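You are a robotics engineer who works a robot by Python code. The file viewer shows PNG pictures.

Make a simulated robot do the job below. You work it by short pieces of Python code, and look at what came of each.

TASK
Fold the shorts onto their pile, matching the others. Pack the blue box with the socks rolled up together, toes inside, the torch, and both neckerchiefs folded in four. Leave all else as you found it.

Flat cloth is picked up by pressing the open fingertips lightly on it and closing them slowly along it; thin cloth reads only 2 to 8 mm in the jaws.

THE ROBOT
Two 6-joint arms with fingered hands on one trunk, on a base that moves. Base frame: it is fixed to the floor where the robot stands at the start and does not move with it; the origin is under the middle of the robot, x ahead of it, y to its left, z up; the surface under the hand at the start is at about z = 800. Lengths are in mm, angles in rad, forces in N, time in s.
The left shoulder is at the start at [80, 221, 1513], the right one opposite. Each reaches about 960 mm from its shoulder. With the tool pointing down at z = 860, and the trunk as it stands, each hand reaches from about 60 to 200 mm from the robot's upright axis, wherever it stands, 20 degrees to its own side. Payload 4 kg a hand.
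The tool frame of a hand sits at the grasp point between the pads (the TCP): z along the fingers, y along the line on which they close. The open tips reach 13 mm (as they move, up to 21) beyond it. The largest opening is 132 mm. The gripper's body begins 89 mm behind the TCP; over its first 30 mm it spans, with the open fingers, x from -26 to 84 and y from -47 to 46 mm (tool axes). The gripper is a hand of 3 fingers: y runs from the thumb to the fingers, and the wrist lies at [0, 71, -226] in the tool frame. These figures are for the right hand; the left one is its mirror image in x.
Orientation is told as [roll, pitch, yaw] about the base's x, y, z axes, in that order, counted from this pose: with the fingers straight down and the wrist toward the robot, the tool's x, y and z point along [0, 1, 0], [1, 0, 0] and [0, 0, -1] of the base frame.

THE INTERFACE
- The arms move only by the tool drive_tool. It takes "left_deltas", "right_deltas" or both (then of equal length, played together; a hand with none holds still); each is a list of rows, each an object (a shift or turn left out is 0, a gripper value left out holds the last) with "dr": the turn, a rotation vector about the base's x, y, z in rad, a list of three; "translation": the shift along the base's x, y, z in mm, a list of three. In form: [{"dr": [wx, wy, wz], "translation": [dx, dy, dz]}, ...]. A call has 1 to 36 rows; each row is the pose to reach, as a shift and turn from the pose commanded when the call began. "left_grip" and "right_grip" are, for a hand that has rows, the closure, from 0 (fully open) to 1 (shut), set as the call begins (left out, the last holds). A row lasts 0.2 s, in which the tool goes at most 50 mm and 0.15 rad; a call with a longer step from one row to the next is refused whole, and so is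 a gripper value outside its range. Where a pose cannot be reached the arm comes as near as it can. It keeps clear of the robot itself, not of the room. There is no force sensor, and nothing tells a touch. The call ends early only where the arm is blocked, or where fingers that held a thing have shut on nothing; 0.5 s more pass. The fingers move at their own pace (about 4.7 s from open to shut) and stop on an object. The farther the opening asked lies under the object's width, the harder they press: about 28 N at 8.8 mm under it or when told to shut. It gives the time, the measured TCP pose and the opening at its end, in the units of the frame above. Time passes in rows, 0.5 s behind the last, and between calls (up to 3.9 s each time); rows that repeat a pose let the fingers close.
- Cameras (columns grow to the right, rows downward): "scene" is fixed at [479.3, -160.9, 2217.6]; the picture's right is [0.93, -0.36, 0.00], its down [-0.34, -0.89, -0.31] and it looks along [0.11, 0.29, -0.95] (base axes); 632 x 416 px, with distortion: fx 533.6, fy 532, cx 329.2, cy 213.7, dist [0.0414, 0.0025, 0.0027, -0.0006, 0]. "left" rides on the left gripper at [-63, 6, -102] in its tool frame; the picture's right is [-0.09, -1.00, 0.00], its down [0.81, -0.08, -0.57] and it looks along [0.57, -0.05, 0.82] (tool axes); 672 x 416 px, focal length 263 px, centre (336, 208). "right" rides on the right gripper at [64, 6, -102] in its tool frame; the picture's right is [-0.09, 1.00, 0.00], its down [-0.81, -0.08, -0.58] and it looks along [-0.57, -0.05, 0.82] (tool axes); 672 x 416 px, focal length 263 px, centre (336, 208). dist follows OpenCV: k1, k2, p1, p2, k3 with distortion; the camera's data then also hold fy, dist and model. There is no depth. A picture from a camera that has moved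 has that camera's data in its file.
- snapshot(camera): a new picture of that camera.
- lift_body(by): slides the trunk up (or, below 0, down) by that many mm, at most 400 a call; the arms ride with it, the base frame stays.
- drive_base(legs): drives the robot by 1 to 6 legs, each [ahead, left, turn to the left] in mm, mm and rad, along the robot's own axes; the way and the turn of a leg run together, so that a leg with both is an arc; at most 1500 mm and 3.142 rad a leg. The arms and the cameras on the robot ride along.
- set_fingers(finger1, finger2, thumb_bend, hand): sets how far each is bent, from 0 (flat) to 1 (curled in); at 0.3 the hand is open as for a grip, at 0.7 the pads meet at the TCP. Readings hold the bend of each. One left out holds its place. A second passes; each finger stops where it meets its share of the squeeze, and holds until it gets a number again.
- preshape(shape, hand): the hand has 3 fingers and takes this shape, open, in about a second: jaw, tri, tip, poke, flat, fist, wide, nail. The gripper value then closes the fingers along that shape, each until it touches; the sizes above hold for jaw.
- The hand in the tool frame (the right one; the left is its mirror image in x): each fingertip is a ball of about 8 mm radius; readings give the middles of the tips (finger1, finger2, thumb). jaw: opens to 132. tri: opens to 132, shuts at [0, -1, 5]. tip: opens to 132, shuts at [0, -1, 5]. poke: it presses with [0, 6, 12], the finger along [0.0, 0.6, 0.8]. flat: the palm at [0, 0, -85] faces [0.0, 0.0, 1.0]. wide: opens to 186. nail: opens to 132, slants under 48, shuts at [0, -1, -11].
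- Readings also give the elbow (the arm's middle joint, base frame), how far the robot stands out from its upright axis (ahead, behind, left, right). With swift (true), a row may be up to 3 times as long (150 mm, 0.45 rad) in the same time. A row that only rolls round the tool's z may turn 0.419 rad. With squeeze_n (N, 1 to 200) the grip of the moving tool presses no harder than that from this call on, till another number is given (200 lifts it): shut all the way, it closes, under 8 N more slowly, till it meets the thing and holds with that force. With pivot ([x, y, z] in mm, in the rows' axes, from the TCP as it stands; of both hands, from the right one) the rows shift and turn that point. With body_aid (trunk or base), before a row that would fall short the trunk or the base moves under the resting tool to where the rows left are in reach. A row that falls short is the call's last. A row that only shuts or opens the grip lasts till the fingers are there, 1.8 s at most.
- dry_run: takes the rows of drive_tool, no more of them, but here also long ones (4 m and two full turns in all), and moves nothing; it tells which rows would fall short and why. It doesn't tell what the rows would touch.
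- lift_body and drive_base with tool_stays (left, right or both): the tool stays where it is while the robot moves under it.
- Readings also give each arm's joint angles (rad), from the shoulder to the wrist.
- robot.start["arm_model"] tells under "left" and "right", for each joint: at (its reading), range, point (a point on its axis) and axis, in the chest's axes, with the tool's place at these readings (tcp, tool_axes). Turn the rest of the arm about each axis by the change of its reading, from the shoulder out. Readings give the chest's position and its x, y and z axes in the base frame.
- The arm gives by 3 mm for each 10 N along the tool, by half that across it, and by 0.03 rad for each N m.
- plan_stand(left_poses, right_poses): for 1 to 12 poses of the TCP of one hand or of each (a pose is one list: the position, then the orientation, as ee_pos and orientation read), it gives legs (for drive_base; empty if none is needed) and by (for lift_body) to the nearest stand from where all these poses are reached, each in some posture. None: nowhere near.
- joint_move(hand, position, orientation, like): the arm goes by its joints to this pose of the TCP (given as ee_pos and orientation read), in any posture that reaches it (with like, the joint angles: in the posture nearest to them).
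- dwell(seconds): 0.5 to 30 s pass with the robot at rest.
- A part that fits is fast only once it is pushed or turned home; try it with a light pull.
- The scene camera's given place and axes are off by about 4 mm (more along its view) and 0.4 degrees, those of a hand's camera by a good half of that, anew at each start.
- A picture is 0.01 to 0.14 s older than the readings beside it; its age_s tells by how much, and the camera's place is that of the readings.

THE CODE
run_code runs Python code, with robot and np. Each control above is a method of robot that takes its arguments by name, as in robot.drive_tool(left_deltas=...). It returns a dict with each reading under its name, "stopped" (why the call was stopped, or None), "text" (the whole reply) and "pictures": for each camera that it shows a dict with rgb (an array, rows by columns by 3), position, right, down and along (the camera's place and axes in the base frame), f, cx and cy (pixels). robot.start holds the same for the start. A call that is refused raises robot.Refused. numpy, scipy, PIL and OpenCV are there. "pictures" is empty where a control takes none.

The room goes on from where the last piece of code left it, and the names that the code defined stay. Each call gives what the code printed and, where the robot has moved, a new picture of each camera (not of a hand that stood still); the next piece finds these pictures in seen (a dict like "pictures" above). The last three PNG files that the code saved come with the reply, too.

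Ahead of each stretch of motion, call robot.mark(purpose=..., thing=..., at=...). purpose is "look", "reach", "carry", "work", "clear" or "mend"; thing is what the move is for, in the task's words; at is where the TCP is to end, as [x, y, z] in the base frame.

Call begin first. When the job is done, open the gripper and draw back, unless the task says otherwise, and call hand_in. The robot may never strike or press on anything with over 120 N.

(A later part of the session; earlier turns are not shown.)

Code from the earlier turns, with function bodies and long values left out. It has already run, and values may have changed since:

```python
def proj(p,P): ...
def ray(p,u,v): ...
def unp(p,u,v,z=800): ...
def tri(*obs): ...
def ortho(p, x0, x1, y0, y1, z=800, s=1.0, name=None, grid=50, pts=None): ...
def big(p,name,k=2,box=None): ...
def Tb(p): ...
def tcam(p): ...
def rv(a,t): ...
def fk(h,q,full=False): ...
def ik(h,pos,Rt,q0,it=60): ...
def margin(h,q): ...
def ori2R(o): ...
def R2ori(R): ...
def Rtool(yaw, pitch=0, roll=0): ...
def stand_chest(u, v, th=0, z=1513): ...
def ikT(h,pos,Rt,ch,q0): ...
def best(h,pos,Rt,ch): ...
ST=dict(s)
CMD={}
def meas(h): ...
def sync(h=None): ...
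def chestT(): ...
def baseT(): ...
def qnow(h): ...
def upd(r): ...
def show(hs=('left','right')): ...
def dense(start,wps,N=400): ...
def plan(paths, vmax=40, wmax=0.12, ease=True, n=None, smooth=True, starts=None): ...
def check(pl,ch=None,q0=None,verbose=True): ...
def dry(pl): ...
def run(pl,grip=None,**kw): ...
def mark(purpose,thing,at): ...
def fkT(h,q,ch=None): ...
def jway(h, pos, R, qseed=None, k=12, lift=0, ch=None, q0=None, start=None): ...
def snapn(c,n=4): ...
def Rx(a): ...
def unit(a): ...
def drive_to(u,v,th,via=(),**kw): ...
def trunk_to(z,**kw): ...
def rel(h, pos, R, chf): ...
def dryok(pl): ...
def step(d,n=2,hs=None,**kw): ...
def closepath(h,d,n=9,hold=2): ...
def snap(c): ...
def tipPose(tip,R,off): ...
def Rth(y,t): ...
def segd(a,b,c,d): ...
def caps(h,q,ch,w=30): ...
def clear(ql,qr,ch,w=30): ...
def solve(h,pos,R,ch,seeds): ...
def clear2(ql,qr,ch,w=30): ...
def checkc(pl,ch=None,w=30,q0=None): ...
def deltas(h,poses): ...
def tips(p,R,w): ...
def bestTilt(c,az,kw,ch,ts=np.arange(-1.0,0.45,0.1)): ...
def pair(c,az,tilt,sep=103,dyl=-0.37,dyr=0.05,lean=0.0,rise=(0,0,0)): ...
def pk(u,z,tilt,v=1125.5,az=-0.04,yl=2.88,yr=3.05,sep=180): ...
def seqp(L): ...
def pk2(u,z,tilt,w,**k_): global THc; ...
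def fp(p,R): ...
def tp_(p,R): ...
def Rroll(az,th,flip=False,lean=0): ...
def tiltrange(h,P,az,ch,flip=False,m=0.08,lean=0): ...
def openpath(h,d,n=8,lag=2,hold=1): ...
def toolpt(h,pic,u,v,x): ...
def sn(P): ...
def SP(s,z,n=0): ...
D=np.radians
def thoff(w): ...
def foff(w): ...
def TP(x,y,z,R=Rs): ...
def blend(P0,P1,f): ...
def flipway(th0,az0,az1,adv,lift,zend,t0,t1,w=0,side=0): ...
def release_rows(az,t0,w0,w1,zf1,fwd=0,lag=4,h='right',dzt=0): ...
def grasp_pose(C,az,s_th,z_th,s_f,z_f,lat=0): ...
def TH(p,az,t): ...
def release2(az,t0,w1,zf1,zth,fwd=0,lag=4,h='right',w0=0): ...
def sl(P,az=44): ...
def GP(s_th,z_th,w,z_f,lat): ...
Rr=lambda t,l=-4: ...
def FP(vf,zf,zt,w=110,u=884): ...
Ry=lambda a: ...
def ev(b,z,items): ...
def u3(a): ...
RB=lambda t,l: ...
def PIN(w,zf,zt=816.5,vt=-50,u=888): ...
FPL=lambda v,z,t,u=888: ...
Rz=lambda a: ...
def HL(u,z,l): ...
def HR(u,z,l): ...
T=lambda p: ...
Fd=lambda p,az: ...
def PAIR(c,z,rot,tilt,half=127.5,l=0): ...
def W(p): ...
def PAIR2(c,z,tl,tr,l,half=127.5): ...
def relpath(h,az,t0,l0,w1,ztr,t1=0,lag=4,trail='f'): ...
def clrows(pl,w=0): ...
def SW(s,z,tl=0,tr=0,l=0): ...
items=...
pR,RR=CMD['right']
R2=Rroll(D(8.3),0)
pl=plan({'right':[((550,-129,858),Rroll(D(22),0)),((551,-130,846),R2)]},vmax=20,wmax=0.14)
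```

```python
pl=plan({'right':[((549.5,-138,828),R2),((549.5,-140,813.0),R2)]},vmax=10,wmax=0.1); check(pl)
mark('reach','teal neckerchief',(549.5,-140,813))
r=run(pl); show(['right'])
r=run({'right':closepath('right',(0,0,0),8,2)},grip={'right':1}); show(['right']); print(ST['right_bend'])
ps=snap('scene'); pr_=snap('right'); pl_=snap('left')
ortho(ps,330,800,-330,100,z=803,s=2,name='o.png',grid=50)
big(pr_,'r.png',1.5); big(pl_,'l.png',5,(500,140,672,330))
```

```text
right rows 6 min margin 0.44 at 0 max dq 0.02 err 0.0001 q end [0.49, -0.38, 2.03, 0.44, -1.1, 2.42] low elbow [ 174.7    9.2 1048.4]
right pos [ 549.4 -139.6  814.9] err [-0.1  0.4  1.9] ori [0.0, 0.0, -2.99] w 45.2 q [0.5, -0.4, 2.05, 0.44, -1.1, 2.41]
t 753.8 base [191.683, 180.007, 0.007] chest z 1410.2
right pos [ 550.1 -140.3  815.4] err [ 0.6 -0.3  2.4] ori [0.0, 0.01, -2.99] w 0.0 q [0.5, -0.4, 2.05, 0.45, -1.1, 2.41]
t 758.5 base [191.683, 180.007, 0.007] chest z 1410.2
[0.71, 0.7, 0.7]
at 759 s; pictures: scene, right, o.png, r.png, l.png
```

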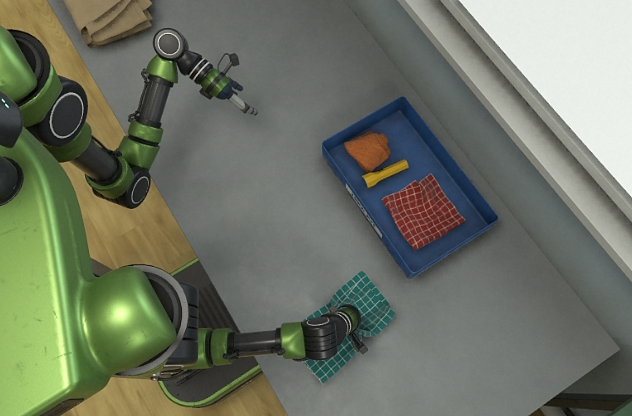

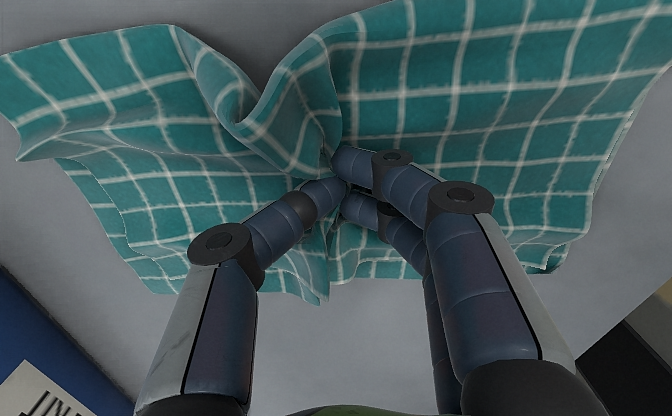

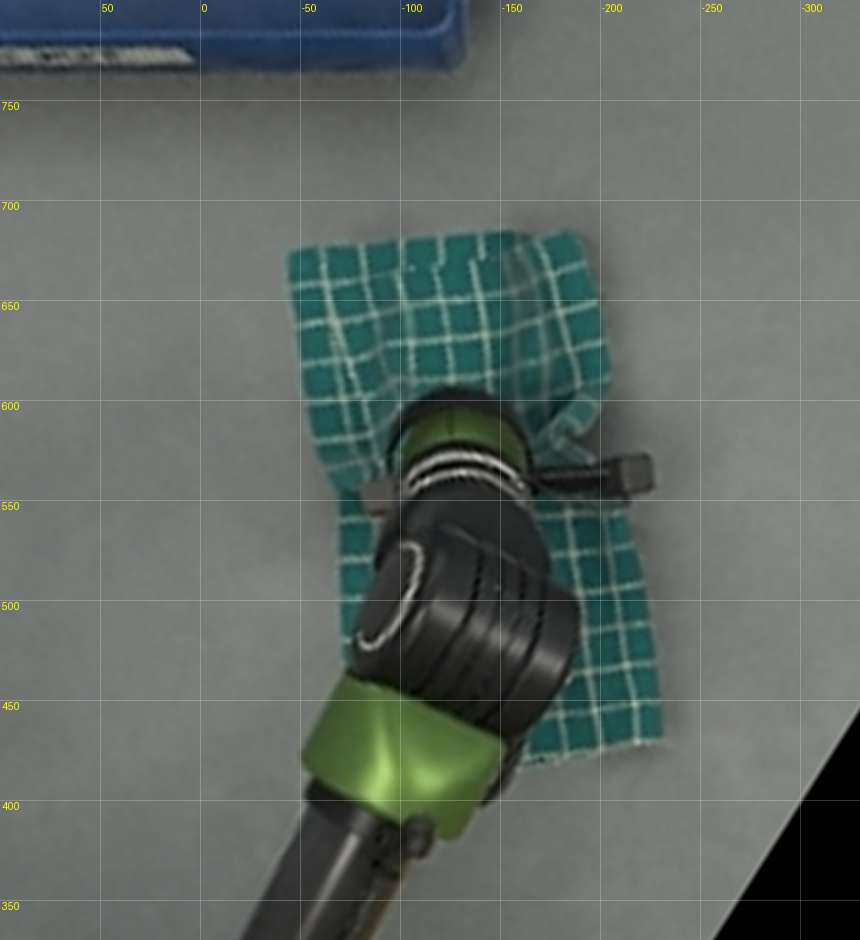

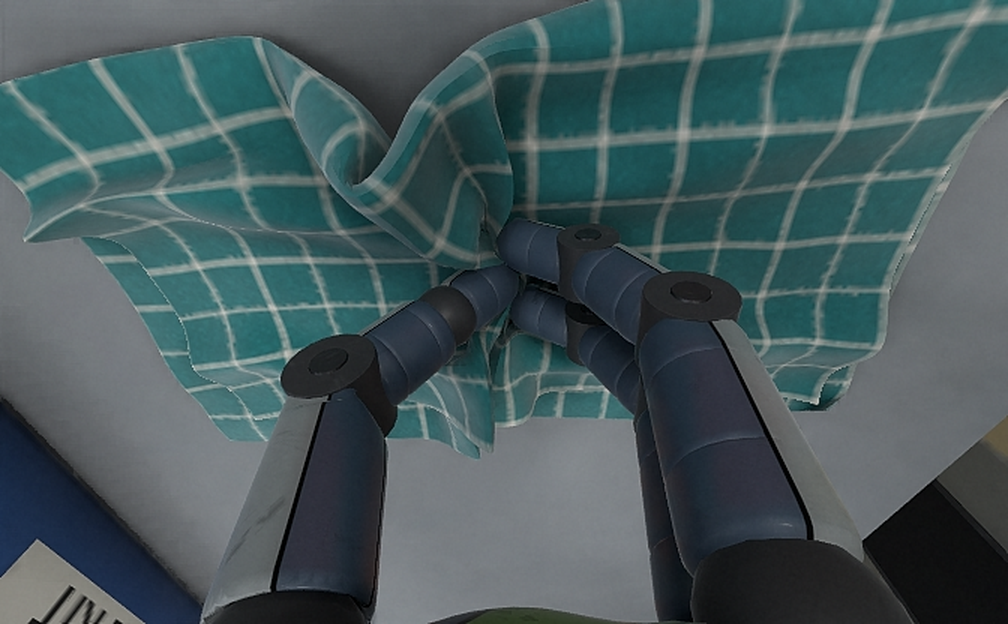

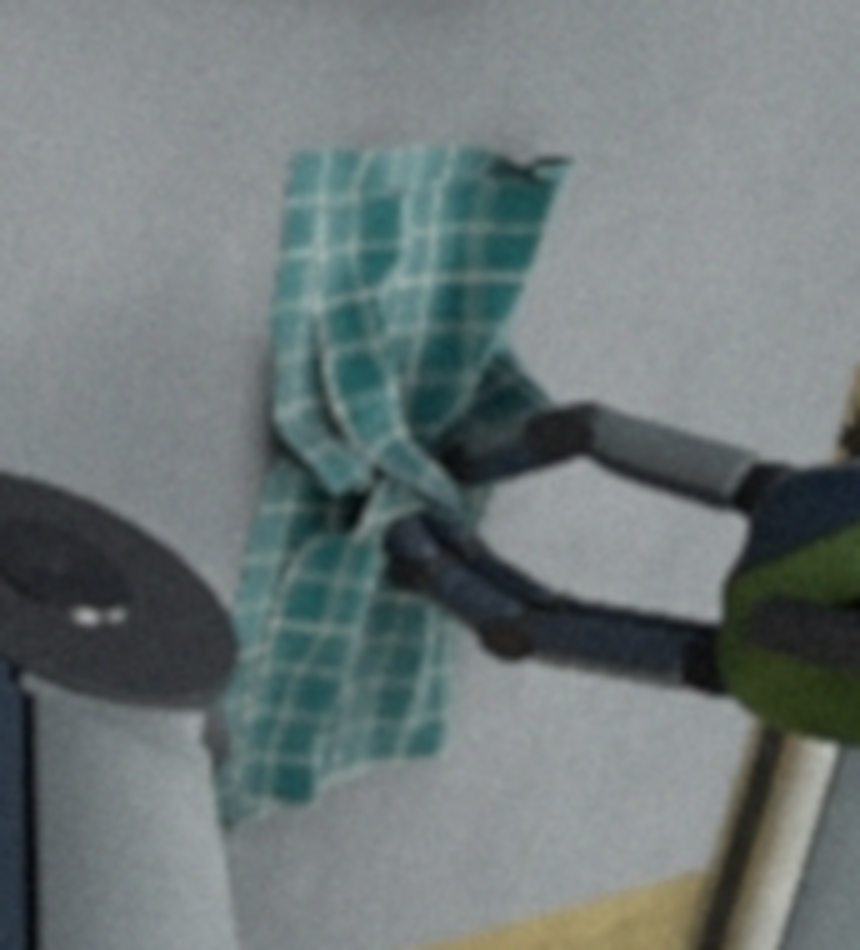

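```python
pl=plan({'right':[((550,-140,850),R2),((556,-140,900),R2)]},vmax=14,wmax=0.1); check(pl)
mark('work','teal neckerchief: fold in four',(575,-145,965))
r=run(pl); show(['right']); print(ST['right_bend'])
ps=snap('scene'); pr_=snap('right'); pl_=snap('left')
ortho(ps,330,800,-330,100,z=830,s=2,name='o.png',grid=50)
big(pr_,'r.png',1.5); big(pl_,'l.png',5,(500,140,672,330))
```

```text
right rows 8 min margin 0.31 at 7 max dq 0.04 err 0.0002 q end [0.47, -0.34, 2.26, 0.39, -1.34, 2.55] low elbow [ 187.8    1.3 1044.3]
right pos [ 555.9 -140.   900. ] err [-0.1 -0.  -0. ] ori [0.0, -0.0, -2.99] w 0.0 q [0.48, -0.35, 2.27, 0.4, -1.34, 2.54]
t 760.5 base [191.683, 180.007, 0.007] chest z 1410.1
[0.71, 0.71, 0.7]
at 761 s; pictures: scene, right, o.png, r.png, l.png
```

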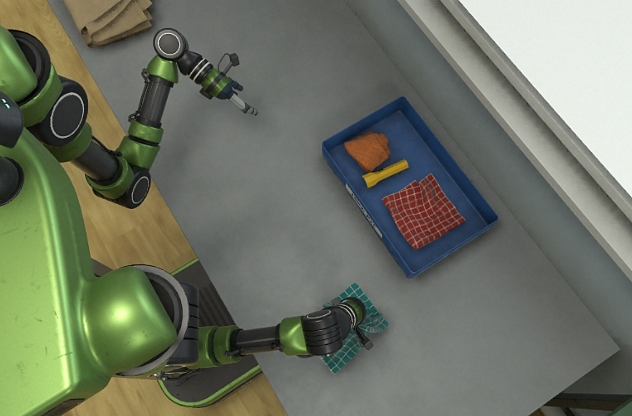

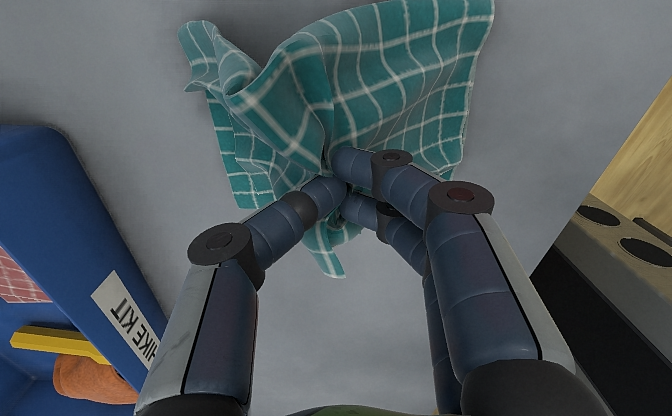

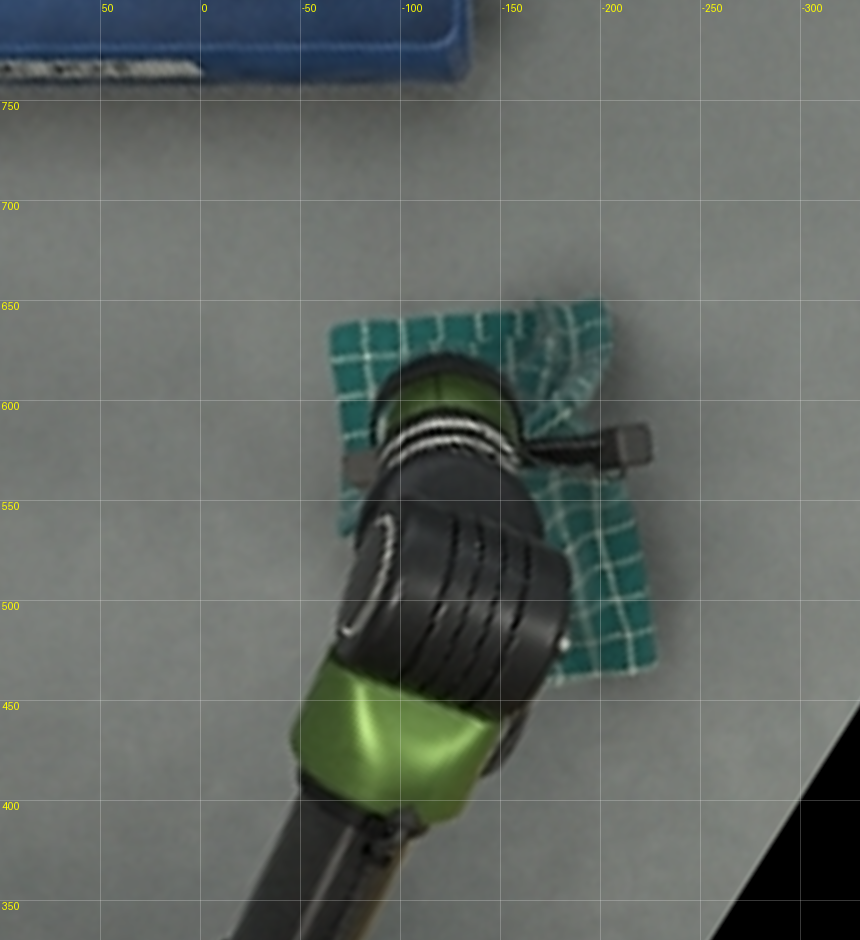

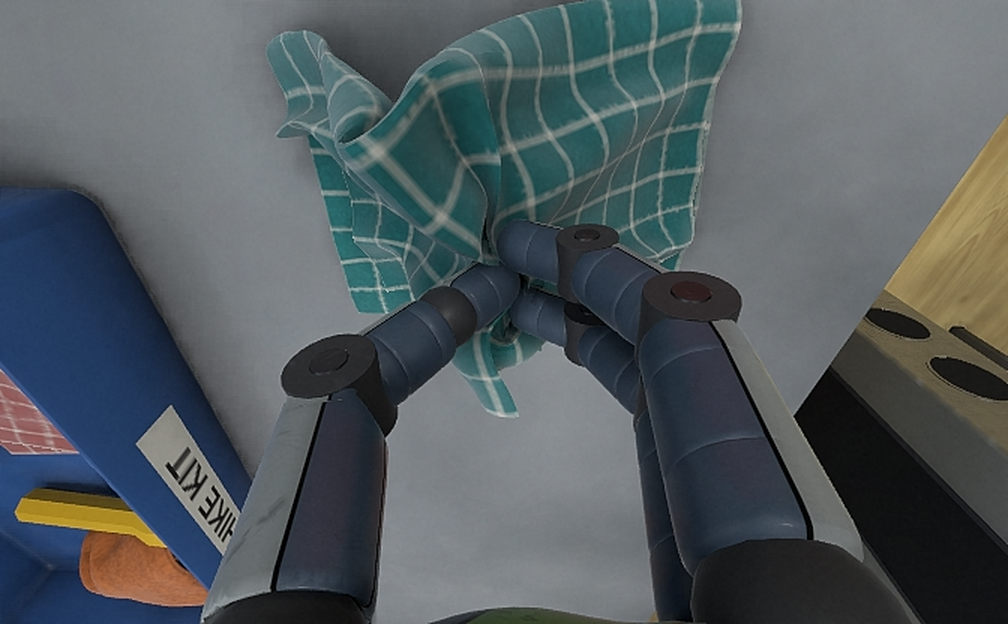

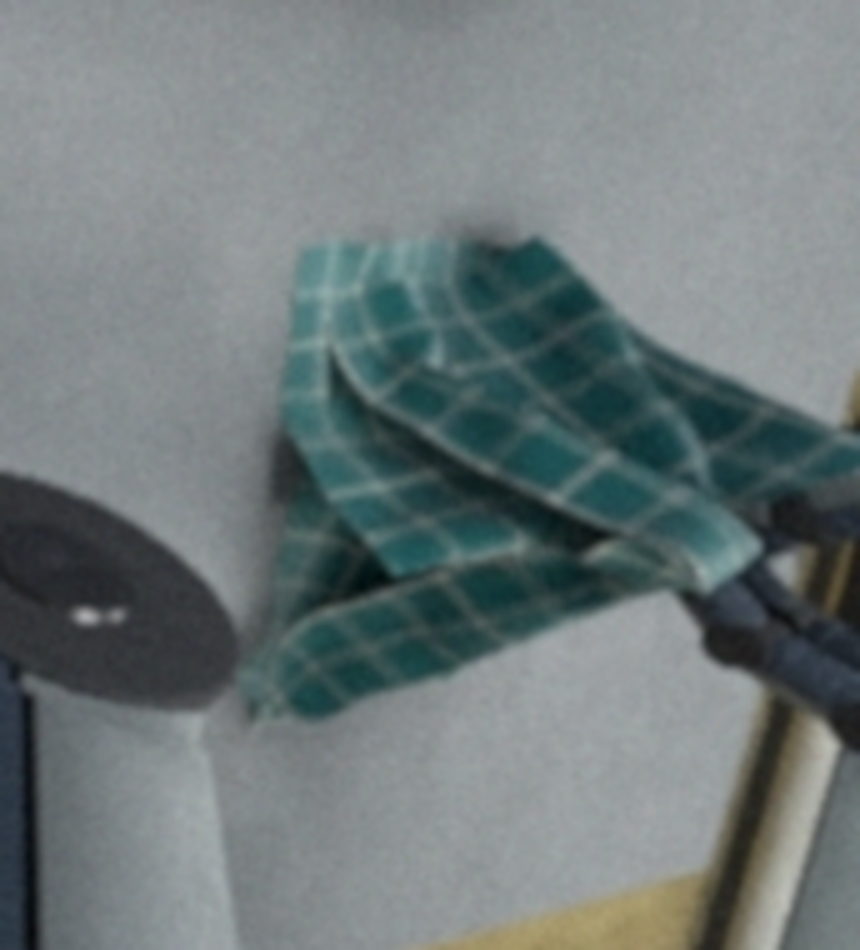

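```python
pl=plan({'right':[((550,-140,850),R2),((549.5,-140,818),R2)]},vmax=14,wmax=0.1); check(pl)
mark('mend','teal neckerchief: set down to grip both layers',(549.5,-140,818))
r=run(pl); show(['right'])
ps=snap('scene'); pr_=snap('right'); pl_=snap('left')
ortho(ps,330,800,-330,100,z=805,s=2,name='o.png',grid=50)
big(pr_,'r.png',1.5); big(pl_,'l.png',5,(500,140,672,330))
```

```text
right rows 8 min margin 0.32 at 0 max dq 0.04 err 0.0002 q end [0.49, -0.39, 2.05, 0.43, -1.11, 2.43] low elbow [ 185.9    2.2 1044.8]
right pos [ 549.4 -139.9  818.8] err [-0.1  0.1  0.8] ori [0.0, -0.0, -2.99] w 0.0 q [0.5, -0.39, 2.06, 0.44, -1.12, 2.42]
t 762.7 base [191.683, 180.007, 0.007] chest z 1410.2
at 763 s; pictures: scene, right, o.png, r.png, l.png
```

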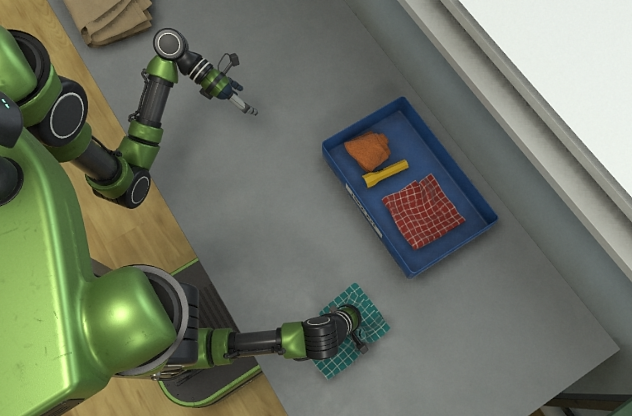

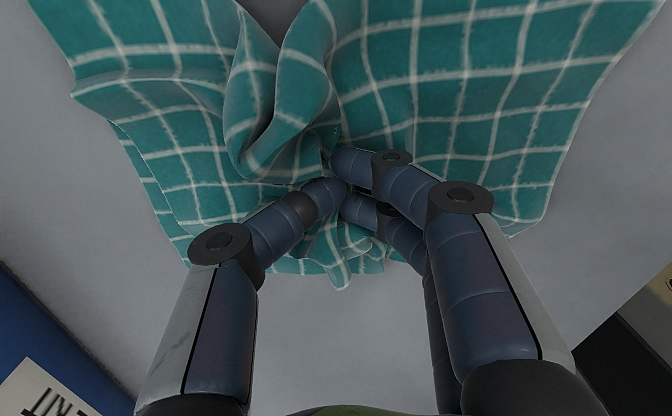

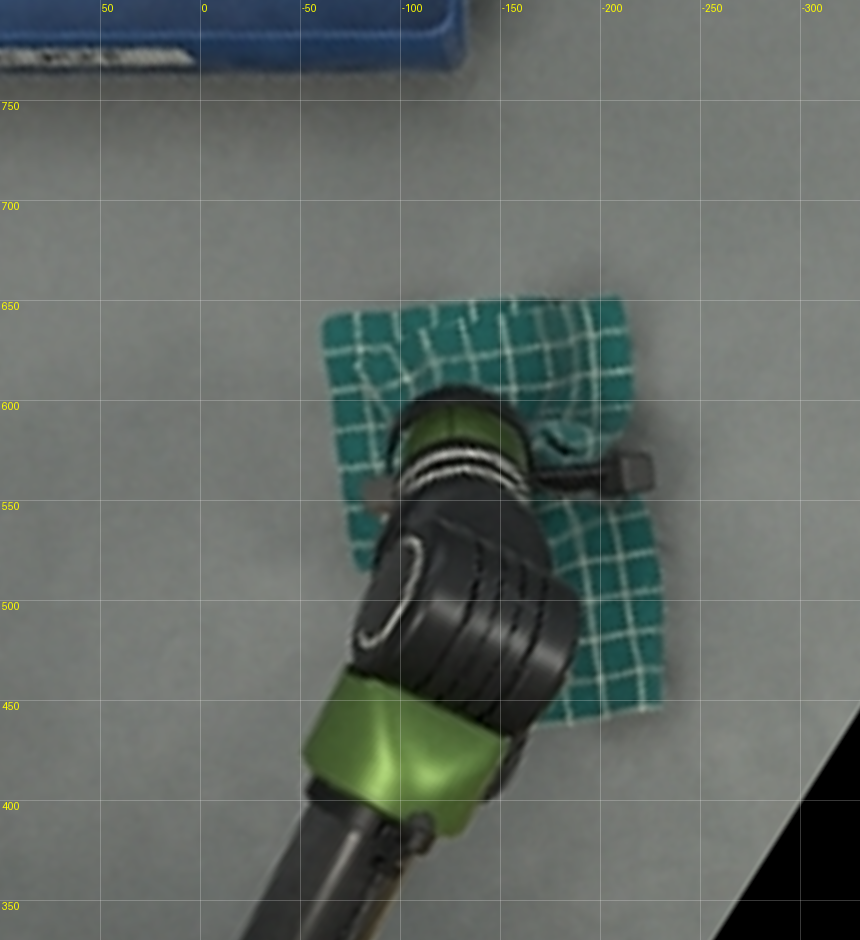

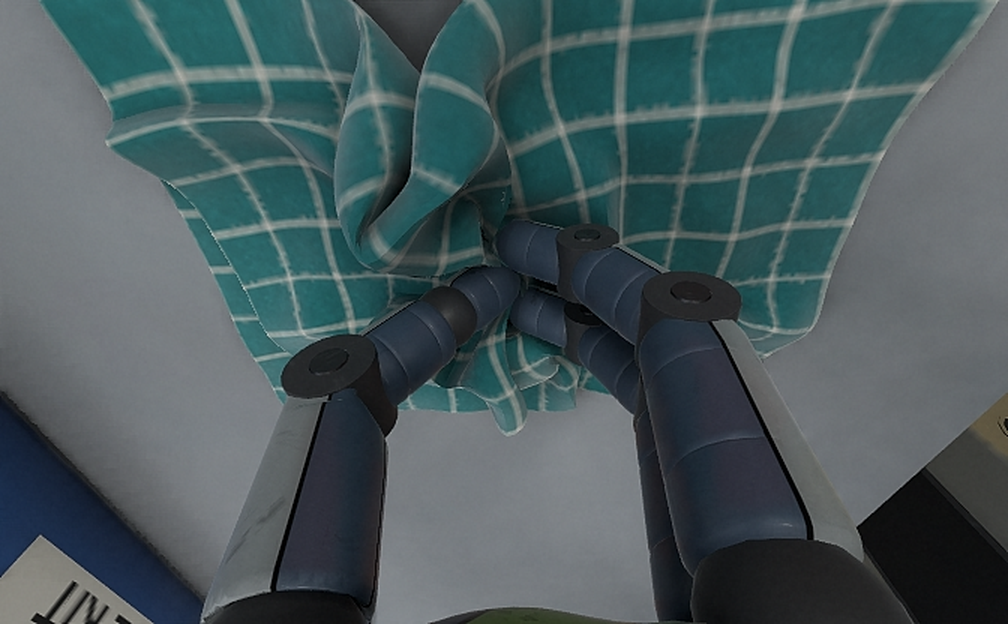

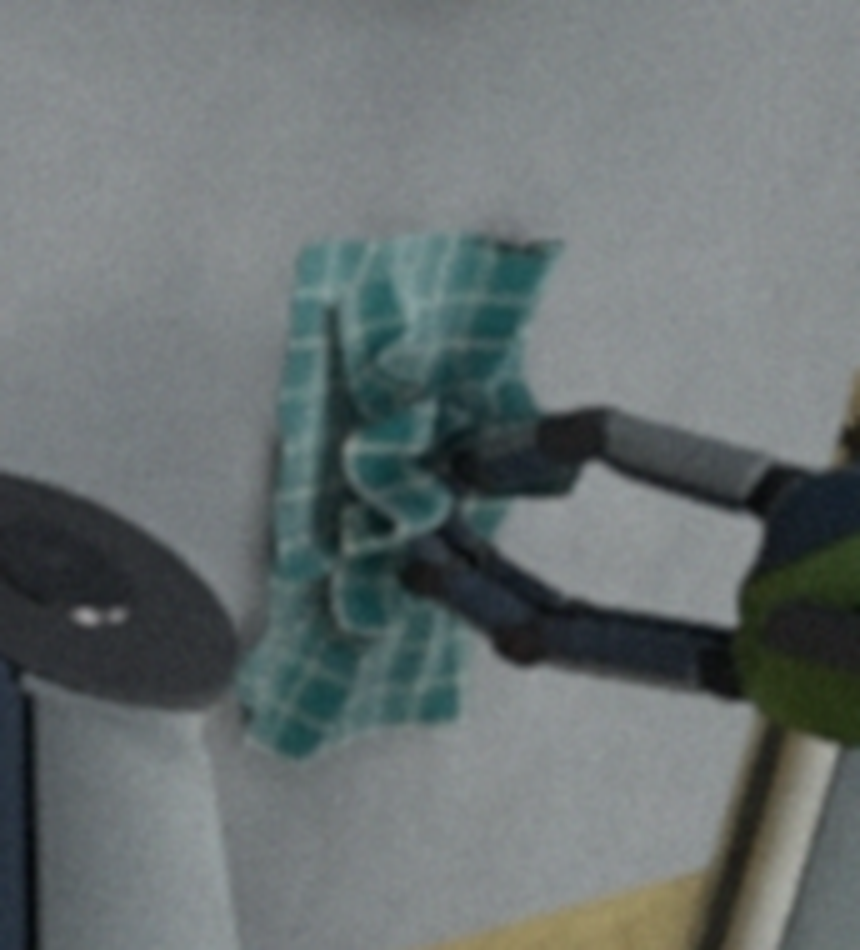

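```python
ch=chestT()
def tipc(pt,R,w=0):
    # TCP so that the lowest tip ball centre is at pt's height, tip cluster at pt
    T=tips(np.zeros(3),R,w); i=T[:,2].argmin(); c=T.mean(0); return np.array([pt[0]-c[0],pt[1]-c[1],pt[2]-T[i,2]]),R
for az in(-75,-90,-105):
  for t,l in((-15,0),(-25,0),(-35,0),(-25,15),(-35,15)):
    R=Rroll(D(az),D(t),lean=D(l)); print('L',az,t,l,[round(best('left',*tipc(p,R),ch)[0],2) for p in((622,-137,809),(672,-130,809),(640,-100,900))])
for az in(8,25,45):
  for t in(0,10,20):
    R=Rroll(D(az),D(t)); print('R',az,t,[round(best('right',*tipc(p,R),ch)[0],2) for p in((470,-150,870),(458,-152,809),(412,-159,809),(430,-159,860))])
```

```text
L -75 -15 0 [0.57, 0.74, 0.45]
L -75 -25 0 [0.84, 0.92, 0.6]
L -75 -35 0 [1.0, 0.91, 0.85]
L -75 -25 15 [0.41, 0.73, 0.4]
L -75 -35 15 [0.88, 0.97, 0.6]
L -90 -15 0 [0.9, 0.69, 0.77]
L -90 -25 0 [0.94, 0.74, 0.92]
L -90 -35 0 [0.92, 0.7, 1.08]
L -90 -25 15 [0.95, 0.98, 0.89]
L -90 -35 15 [0.99, 0.95, 1.06]
L -105 -15 0 [0.72, 0.3, 0.75]
L -105 -25 0 [0.72, 0.23, 0.79]
L -105 -35 0 [0.63, -9, 0.8]
L -105 -25 15 [1.02, 0.84, 1.0]
L -105 -35 15 [0.96, 0.76, 1.04]
R 8 0 [0.25, 0.42, 0.39, 0.25]
R 8 10 [0.28, 0.43, 0.38, 0.26]
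R 8 20 [0.33, 0.48, 0.42, 0.3]
R 25 0 [0.28, 0.44, 0.41, 0.28]
R 25 10 [0.29, 0.44, 0.4, 0.27]
R 25 20 [0.33, 0.47, 0.41, 0.29]
R 45 0 [0.23, 0.35, 0.24, 0.16]
R 45 10 [0.27, 0.42, 0.36, 0.25]
R 45 20 [0.27, 0.44, 0.4, 0.28]
at 763 s; pictures: none, as the robot has not moved
```

```python
RLf=Rroll(D(-88),D(-20)); RRn=Rroll(D(8.3),D(-18)); WR=104
pL,RL=CMD['left']; pR,RR=CMD['right']
tl=tipPose((622,-137,845),RLf,foff(60))[0]; tr=tipPose((460,-152,845),RRn,foff(WR))[0]
A1=plan({'right':[(pR+[0,0,8],RR)]},n=4,ease=False)['right']+plan({'right':[(pR+[0,0,22],RR)]},n=4,ease=False,starts={'right':(pR+[0,0,8],RR)})['right']
A2=plan({'right':[(pR+[-2,0,55],Rroll(D(8.3),D(-5))),(tr+[12,2,22],Rroll(D(8.3),D(-15))),(tr,RRn)]},n=15,starts={'right':A1[-1]})['right']
B=plan({'left':[((630,250,965),Rroll(D(-90),D(-20),lean=D(18))),((622,-20,930),Rroll(D(-88),D(-20),lean=D(5))),(tl+[0,25,35],RLf),(tl,RLf)]},n=23)['left']
pl={'left':B,'right':A1+A2}
check(pl); cl=clrows(pl,80); print(cl, tl,tr, np.linalg.norm(np.diff([p for p,R in B],axis=0),axis=1).max())
if min(cl)>25 and dryok(pl):
    mark('mend','teal neckerchief: stretch it flat',tr)
    r=run(pl,grip={'right':1-WR/132,'left':1-60/132}); show()
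    ps=snap('scene'); pr_=snap('right'); pl_=snap('left')
    ortho(ps,330,800,-330,100,z=805,s=2,name='o.png',grid=50)
    big(pr_,'r.png',1.5); big(pl_,'l.png',1.5)
```

```text
left rows 23 min margin 0.08 at 0 max dq 0.15 err 0.0001 q end [-0.89, 0.51, 1.03, 0.84, -0.79, 2.11] low elbow [ 264.5  402.7 1033.7]
right rows 23 min margin 0.28 at 18 max dq 0.07 err 0.0001 q end [0.85, -0.59, 2.22, 0.9, -1.12, 1.96] low elbow [ 174.9    9.1 1048.3]
[297, 290, 283, 280, 280, 283, 286, 278, 248, 218, 189, 161, 135, 111, 90, 61, 34, 14, 15, 35, 33, 22, 17] [ 623.2 -170.4  862.8] [ 514.4 -144.1  868.4] 30.775015537846567
at 763 s; pictures: none, as the robot has not moved
```

```python
WR=45; RRn=Rroll(D(8.3),D(-22))
tl=tipPose((624,-137,845),RLf,foff(60))[0]; tr=tipPose((458,-152,845),RRn,foff(WR))[0]
A2=plan({'right':[(pR+[-4,0,52],Rroll(D(8.3),D(-6))),(tr+[14,2,20],Rroll(D(8.3),D(-18))),(tr,RRn)]},n=11,starts={'right':A1[-1]})['right']
B=plan({'left':[((632,250,965),Rroll(D(-90),D(-20),lean=D(18))),((628,-20,930),Rroll(D(-88),D(-20),lean=D(5))),(tl+[0,25,35],RLf),(tl,RLf)]},n=21)['left']
pl={'left':B,'right':A1+A2+[A2[-1]]*2}
check(pl); cl=clrows(pl,60); print(cl, tl,tr, np.linalg.norm(np.diff([p for p,R in B],axis=0),axis=1).max())
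if min(cl)>25 and dryok(pl):
    mark('mend','teal neckerchief: stretch it flat',tr)
    r=run(pl,grip={'right':1-WR/132,'left':1-60/132}); show()
    ps=snap('scene'); pr_=snap('right'); pl_=snap('left')
    ortho(ps,330,800,-330,100,z=805,s=2,name='o.png',grid=50)
    big(pr_,'r.png',1.5); big(pl_,'l.png',1.5)
```

```text
left rows 21 min margin 0.08 at 0 max dq 0.16 err 0.0001 q end [-0.89, 0.51, 1.02, 0.84, -0.79, 2.11] low elbow [ 267.6  401.6 1033.7]
right rows 21 min margin 0.29 at 15 max dq 0.11 err 0.0002 q end [1.1, -0.64, 2.2, 1.06, -1.27, 1.72] low elbow [ 174.9    9.1 1048.3]
[296, 289, 283, 280, 281, 285, 289, 265, 232, 201, 172, 146, 127, 104, 83, 71, 69, 74, 75, 66, 58] [ 625.2 -170.4  862.8] [ 483.6 -148.3  861.2] 33.93971759210416
right hand would fall short: row 11, 12, 13, 14, 15, 16, 17, 18, 19, 20, 21 (row 11: the arm would meet the robot's body; short by 14.0 mm and 0.052 rad; the last pose is in reach with the trunk moved by 150.0 mm; with body_aid the robot looks for a place from which the rows are in reach)
left fingertips at the last pose, as now bent (base frame): [[642.0, 27.0, 833.0], [619.0, 21.0, 833.0], [653.0, -71.0, 868.0]]
right fingertips at the last pose, as now bent (base frame): [[504.0, -61.0, 855.0], [494.0, -39.0, 855.0], [509.0, -47.0, 860.0]]
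at 763 s; pictures: scene
```

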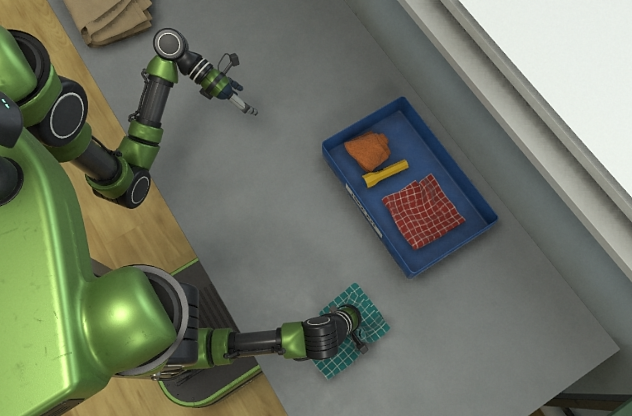

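```python
def dr1(h,poses):
    r=robot.dry_run(**{h+'_deltas':deltas(h,poses)}); t=r['text']; return 'short' not in t, t.split('\n')[0][:150]
for az,t,l in((8.3,0,0),(8.3,0,-15),(8.3,0,15),(40,0,0),(40,-12,0),(60,-12,0),(80,-15,0),(40,-12,-15),(40,-12,15),(8.3,12,0)):
    R=Rroll(D(az),D(t),lean=D(l))
    P=[(pR+[0,0,50],RR)]+[tipc(p,R) for p in((462,-152,845),(462,-152,809),(425,-157,809))]
    pl=plan({'right':P},vmax=45,wmax=0.14); q=check(pl,verbose=False)['right']
    print(az,t,l,q.round(2),round(margin('right',q),2),(R[:,2]).round(2),dr1('right',pl['right']))
```

```text
8.3 0 0 [ 1.  -0.6  2.2  0.6 -1.3  1.9] 0.39 [ 0.  0. -1.] (False, "right hand would fall short: row 3, 4, 5, 6, 7 (row 3: the arm would meet the robot's body; short by 26.0 mm and 0.0 rad; no clear posture reaches the")
8.3 0 -15 [ 0.7 -0.8  2.2  0.5 -0.9  2. ] 0.35 [ 0.  -0.3 -1. ] (False, "right hand would fall short: row 3, 4, 5, 6, 7 (row 3: the arm would meet the robot's body; short by 27.0 mm and 0.087 rad; no clear posture reaches t")
8.3 0 15 [ 1.1 -0.5  2.1  0.7 -1.6  2. ] 0.43 [-0.   0.3 -1. ] (False, "right hand would fall short: row 4, 5, 6, 7 (row 4: the arm would meet the robot's body; short by 40.0 mm and 0.087 rad; another posture of the arm re")
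40 0 0 [ 1.  -0.5  2.1  0.7 -1.7  1.5] 0.33 [ 0.  0. -1.] (False, "right hand would fall short: row 4, 5, 6, 7, 8, 9 (row 4: the arm would meet the robot's body; short by 12.0 mm and 0.052 rad; the last pose is in rea")
40 -12 0 [ 1.2 -0.5  2.   0.9 -1.9  1.4] 0.16 [ 0.2  0.1 -1. ] (False, "right hand would fall short: row 4, 5, 6, 7, 8, 9 (row 4: the arm would meet the robot's body; short by 25.0 mm and 0.122 rad; another posture of the ")
60 -12 0 [ 1.1 -0.4  2.   0.8 -2.1  1.2] -0.06 [ 0.1  0.2 -1. ] (False, "right hand would fall short: row 6, 7, 8, 9, 10, 11 (row 6: the arm would meet the robot's body; short by 21.0 mm and 0.14 rad; the last pose is in re")
80 -15 0 [ 1.1 -0.3  1.9  0.8 -2.3  1. ] -0.28 [ 0.   0.2 -1. ] (False, 'right hand would fall short: row 9, 10, 11, 12, 13, 14 (row 9: joint 5 at its end (1 is at the shoulder); short by 4.0 mm and 0.035 rad; the last pose')
40 -12 -15 [ 1.4 -0.6  2.1  0.9 -1.7  1. ] 0.3 [ 0.3 -0.1 -0.9] (False, "right hand would fall short: row 3, 4, 5, 6, 7, 8, 9 (row 3: the arm would meet the robot's body; short by 8.0 mm and 0.087 rad; another posture of th")
40 -12 15 [ 1.1 -0.3  1.9  0.9 -2.   1.6] 0.0 [-0.   0.3 -0.9] (True, 'every row is in reach')
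8.3 12 0 [ 0.7 -0.5  2.2  0.4 -1.3  2.2] 0.4 [-0.2 -0.  -1. ] (False, "right hand would fall short: row 4, 5, 6, 7 (row 4: the arm would meet the robot's body; short by 43.0 mm and 0.087 rad; the last pose is in reach wit")
at 763 s; pictures: scene
```

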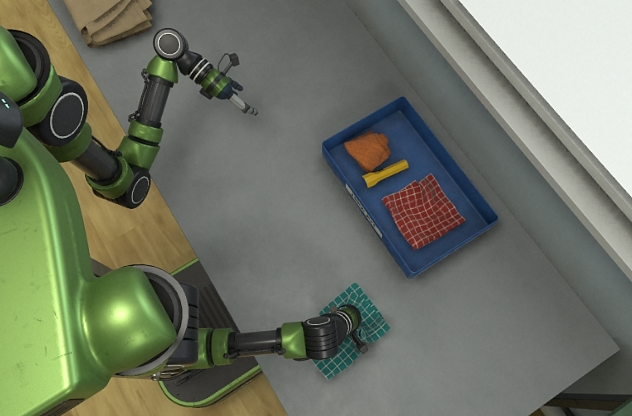

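```python
for base in((95,180,0),(90,150,0),(80,130,0)):
    ch=stand_chest(*base,1410)
    print(base)
    for az,t,l in((-88,-20,10),(-88,-25,18),(-80,-30,18)):
        R=Rroll(D(az),D(t),lean=D(l)); print('  L',az,t,l,[round(best('left',*tipPose(p,R,foff(60)),ch)[0],2) for p in((624,-137,809),(678,-130,809),(640,-100,900))])
    for az,t in((8.3,-15),(25,-15)):
        R=Rroll(D(az),D(t)); o=[best('right',*tipPose(p,R,foff(45)),ch) for p in((458,-152,850),(458,-152,809),(415,-158,809))]
        print('  R',az,t,[(round(m,2),q[:2].round(2).tolist()) for m,q in o])
    print('  pinch',ev(base,1410,[('right',(555,-135,813),R2),('right',(555,-135,950),R2)]))
```

```text
(95, 180, 0)
  L -88 -20 10 [0.5, -9, 0.95]
  L -88 -25 18 [0.7, -9, 1.01]
  L -80 -30 18 [0.75, 0.4, 0.88]
  R 8.3 -15 [(0.43, [0.61, -0.43]), (0.55, [0.61, -0.43]), (0.5, [0.76, -0.51])]
  R 25 -15 [(0.47, [0.68, -0.37]), (0.59, [0.68, -0.37]), (0.54, [0.83, -0.44])]
  pinch [0.4, 0.27]
(90, 150, 0)
  L -88 -20 10 [0.7, -9, 0.96]
  L -88 -25 18 [0.84, 0.54, 1.03]
  L -80 -30 18 [0.88, 0.63, 0.91]
  R 8.3 -15 [(0.41, [0.48, -0.46]), (0.53, [0.48, -0.46]), (0.48, [0.62, -0.55])]
  R 25 -15 [(0.44, [0.56, -0.41]), (0.57, [0.56, -0.4]), (0.51, [0.71, -0.49])]
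  pinch [0.3, 0.19]
(80, 130, 0)
  L -88 -20 10 [0.75, -9, 0.98]
  L -88 -25 18 [0.89, 0.6, 1.06]
  L -80 -30 18 [0.93, 0.68, 0.96]
  R 8.3 -15 [(0.41, [0.37, -0.46]), (0.53, [0.37, -0.46]), (0.47, [0.49, -0.56])]
  R 25 -15 [(0.44, [0.47, -0.41]), (0.56, [0.47, -0.41]), (0.51, [0.59, -0.5])]
  pinch [0.23, 0.13]
at 763 s; pictures: none, as the robot has not moved
```

```python
RRn=Rroll(D(25),D(-15),lean=D(6)); print(RRn[:,2])
A2=plan({'right':[(pR+[10,6,48],Rroll(D(14),D(-6))),(pR+[26,12,56],RRn)]},n=6,starts={'right':A1[-1]})['right']
pl={'right':A1+A2}; check(pl)
if dryok(pl):
    mark('mend','teal neckerchief: stretch it flat',(480,-148,830))
    r=run(pl,grip={'right':1-45/132}); show(['right'])
    r=drive_to(87,160,0); show()
    ps=snap('scene'); pr_=snap('right'); sync()
    ortho(ps,330,800,-330,100,z=805,s=2,name='o.png',grid=50)
    big(pr_,'r.png',1.5)
```

```text
[ 0.2  0.2 -1. ]
right rows 14 min margin 0.40 at 9 max dq 0.12 err 0.0001 q end [0.68, -0.32, 2.09, 0.89, -1.4, 2.07] low elbow [ 203.7   12.1 1042.6]
right pos [ 575.6 -127.9  874.4] err [0.1 0.1 0.4] ori [-0.1, 0.26, -2.7] w 45.2 q [0.69, -0.33, 2.1, 0.9, -1.4, 2.05]
t 765.8 base [191.683, 180.007, 0.007] chest z 1410.2
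left pos [535.6 440.  978.7] err [0. 0. 0.] ori [-0.45, 0.35, 1.57] w 89.7 q [0.62, -0.08, 2.1, 1.25, -1.96, 1.43]
right pos [ 468.6 -149.6  874. ] err [0. 0. 0.] ori [-0.1, 0.26, -2.71] w 45.2 q [0.69, -0.33, 2.1, 0.9, -1.4, 2.06]
t 767.8 base [81.813, 162.995, -0.002] chest z 1410.1
at 768 s; pictures: scene, right, left, o.png, r.png
```

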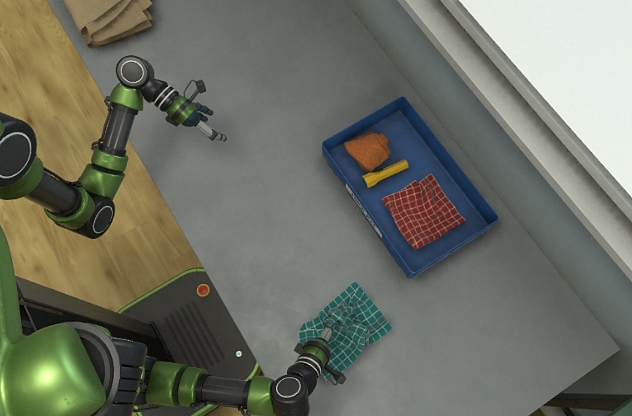

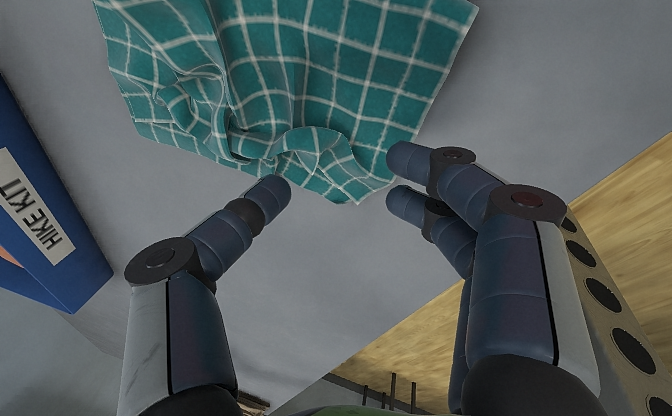

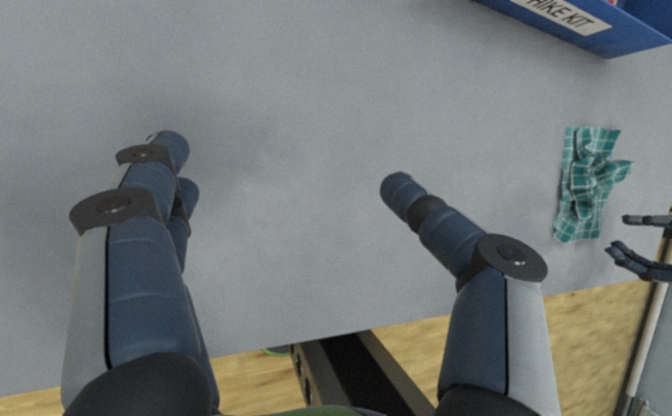

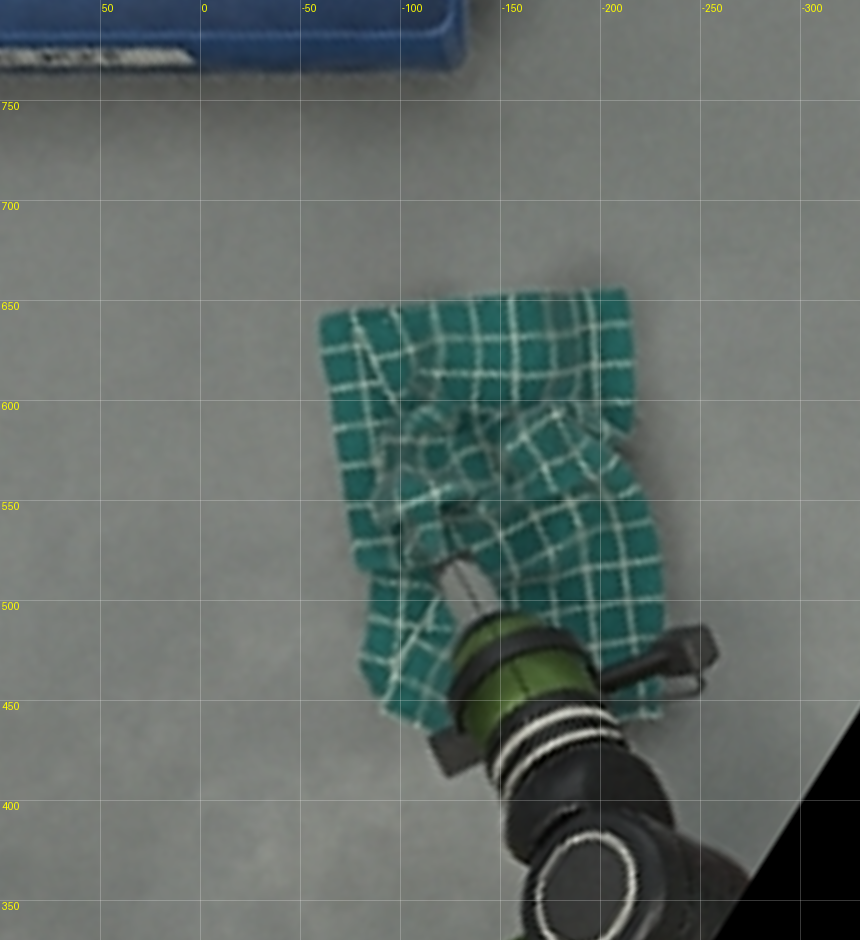

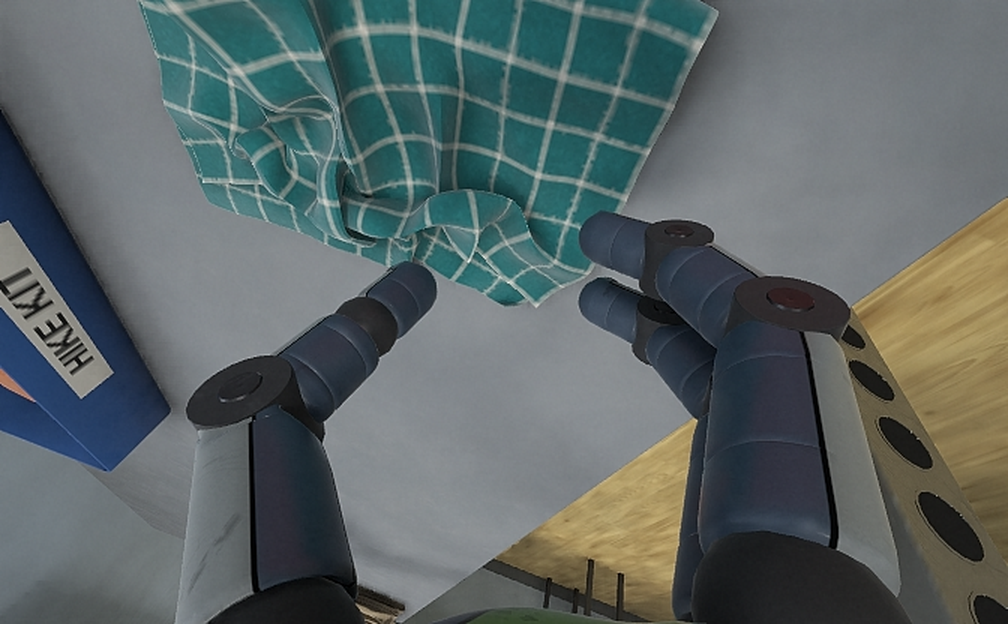

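```python
def lowtip(pt,R,w):
    T=tips(np.zeros(3),R,w); m=T[:,2].min(); c=T[T[:,2]<m+1.0].mean(0); c[2]=m; return np.array(pt,float)-c,R
RLf=Rroll(D(-82),D(-30),lean=D(18)); RRn=Rroll(D(22),D(-16))
NL=np.array([628,-143,808.4]); NR=np.array([459,-160,808.4]); ax=u3(6)
tl=lowtip(NL,RLf,50)[0]; tr=lowtip(NR,RRn,45)[0]; print(tips(tl,RLf,50),tips(tr,RRn,45))
pR,RR=CMD['right']
paths={'left':[((570,230,955),Rroll(D(-88),D(-24),lean=D(22))),((622,-30,915),RLf),(tl+[0,10,45],RLf),(tl+[0,0,14],RLf),(tl,RLf)],
       'right':[(pR,RR),(pR*0.6+(tr+[0,0,40])*0.4,RR),(tr+[0,0,35],RRn),(tr+[0,0,12],RRn),(tr,RRn)]}
pl=plan(paths,vmax=42,wmax=0.12)
# slow the last stretch
for h,t,R in(('left',tl,RLf),('right',tr,RRn)): pl[h]=[x for x in pl[h] ][:-1]+[(t+[0,0,6],R),(t,R)]
print([round(p[2]) for p,R in pl['left']])
check(pl); cl=clrows(pl,50); print(cl)
st={h:pl[h][-1] for h in pl}
pl2=plan({'left':[(tl+ax*44,RLf)],'right':[(tr-ax*48,Rroll(D(24),D(-16)))]},vmax=7,starts=st)
full={h:pl[h]+pl2[h] for h in pl}; check(full); print(len(full['left']),dryok(full))
```

```text
[[ 628.  -143.   808.4]
 [ 650.1 -136.2  814.8]
 [ 646.7 -195.9  845.5]] [[ 463.5 -171.1  808.4]
 [ 454.5 -148.9  808.4]
 [ 513.3 -138.1  826.2]]
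[977, 974, 970, 965, 960, 955, 950, 945, 940, 934, 928, 921, 913, 906, 896, 878, 848, 838, 832]
left rows 19 min margin 0.09 at 0 max dq 0.27 err 0.0002 q end [-0.79, 0.56, 0.74, 1.41, -0.37, 1.33] low elbow [ 166.3  381.  1033.6]
right rows 19 min margin 0.47 at 0 max dq 0.08 err 0.0002 q end [0.6, -0.36, 1.96, 0.88, -1.12, 1.95] low elbow [  99.6  -10.8 1041.8]
[288, 281, 277, 277, 280, 283, 280, 244, 210, 177, 148, 122, 101, 89, 66, 44, 37, 35, 35]
left rows 28 min margin 0.09 at 0 max dq 0.27 err 0.0002 q end [-0.73, 0.76, 0.36, 1.8, -0.44, 0.89] low elbow [ 166.3  381.  1033.6]
right rows 28 min margin 0.47 at 0 max dq 0.08 err 0.0002 q end [0.76, -0.45, 2.02, 0.94, -1.25, 1.8] low elbow [  99.6  -10.8 1041.8]
right hand would fall short: row 24, 25, 26, 27, 28 (row 24: the arm would meet the robot's body; short by 3.0 mm and 0.0 rad; the last pose is in reach with the trunk moved by 100.0 mm; with body_aid the robot looks for a place from which the rows are in reach)
left fingertips at the last pose, as now bent (base frame): [[693.0, 43.0, 795.0], [673.0, 32.0, 788.0], [713.0, -47.0, 844.0]]
right fingertips at the last pose, as now bent (base frame): [[442.0, -91.0, 809.0], [428.0, -71.0, 809.0], [484.0, -46.0, 827.0]]
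28 False
at 768 s; pictures: scene
```

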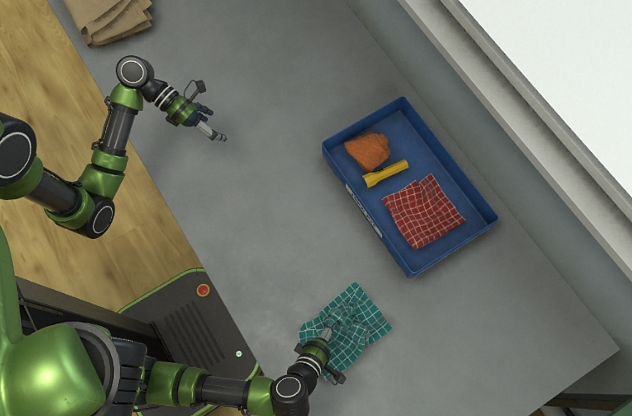

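```python
RLf=Rroll(D(-82),D(-22),lean=D(16)); RRn=Rroll(D(30),D(-18),lean=D(10)); WL=66
NL=np.array([629,-143,808.4]); NR=np.array([458,-160,808.4]); ax=u3(6)
tl=lowtip(NL,RLf,WL)[0]; tr=lowtip(NR,RRn,45)[0]; print(tips(tl,RLf,WL),tips(tr,RRn,45))
paths={'left':[((570,230,955),Rroll(D(-88),D(-22),lean=D(22))),((625,-30,915),RLf),(tl+[0,10,45],RLf),(tl+[0,0,14],RLf)],
       'right':[(pR,RR),(pR*0.6+(tr+[0,0,40])*0.4,RR),(tr+[0,0,35],RRn),(tr+[0,0,14],RRn)]}
pl=plan(paths,vmax=44,wmax=0.12)
for h,t,R in(('left',tl,RLf),('right',tr,RRn)): pl[h]=pl[h]+[(t+[0,0,5],R),(t,R)]
check(pl); cl=clrows(pl,50); print(cl)
st={h:pl[h][-1] for h in pl}
pl2=plan({'left':[(tl+ax*30,RLf)],'right':[(tr-ax*60,RRn)]},vmax=8,starts=st)
full={h:pl[h]+pl2[h] for h in pl}; check(full); print(len(full['left']),dryok(full))
```

```text
[[ 629.  -143.   808.4]
 [ 651.5 -137.3  814.5]
 [ 650.5 -215.3  843.2]] [[ 458.  -160.   808.4]
 [ 445.1 -140.2  812.4]
 [ 501.8 -121.3  830.2]]
left rows 19 min margin 0.09 at 0 max dq 0.21 err 0.0002 q end [-0.81, 0.68, 0.59, 1.08, -0.39, 1.63] low elbow [ 164.   381.6 1033.5]
right rows 19 min margin 0.47 at 0 max dq 0.05 err 0.0002 q end [0.69, -0.27, 1.88, 1.01, -1.42, 1.9] low elbow [ 113.5  -19.5 1038.7]
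[288, 281, 277, 278, 281, 284, 263, 225, 189, 156, 127, 106, 95, 74, 58, 50, 48, 48, 48]
left rows 29 min margin 0.09 at 0 max dq 0.21 err 0.0076 q end [-0.77, 0.87, 0.21, 1.55, -0.38, 1.11] low elbow [ 164.   381.6 1033.5]
right rows 29 min margin 0.44 at 28 max dq 0.05 err 0.0002 q end [0.87, -0.37, 1.95, 1.02, -1.56, 1.79] low elbow [ 113.5  -19.5 1038.7]
29 True
at 768 s; pictures: scene
```

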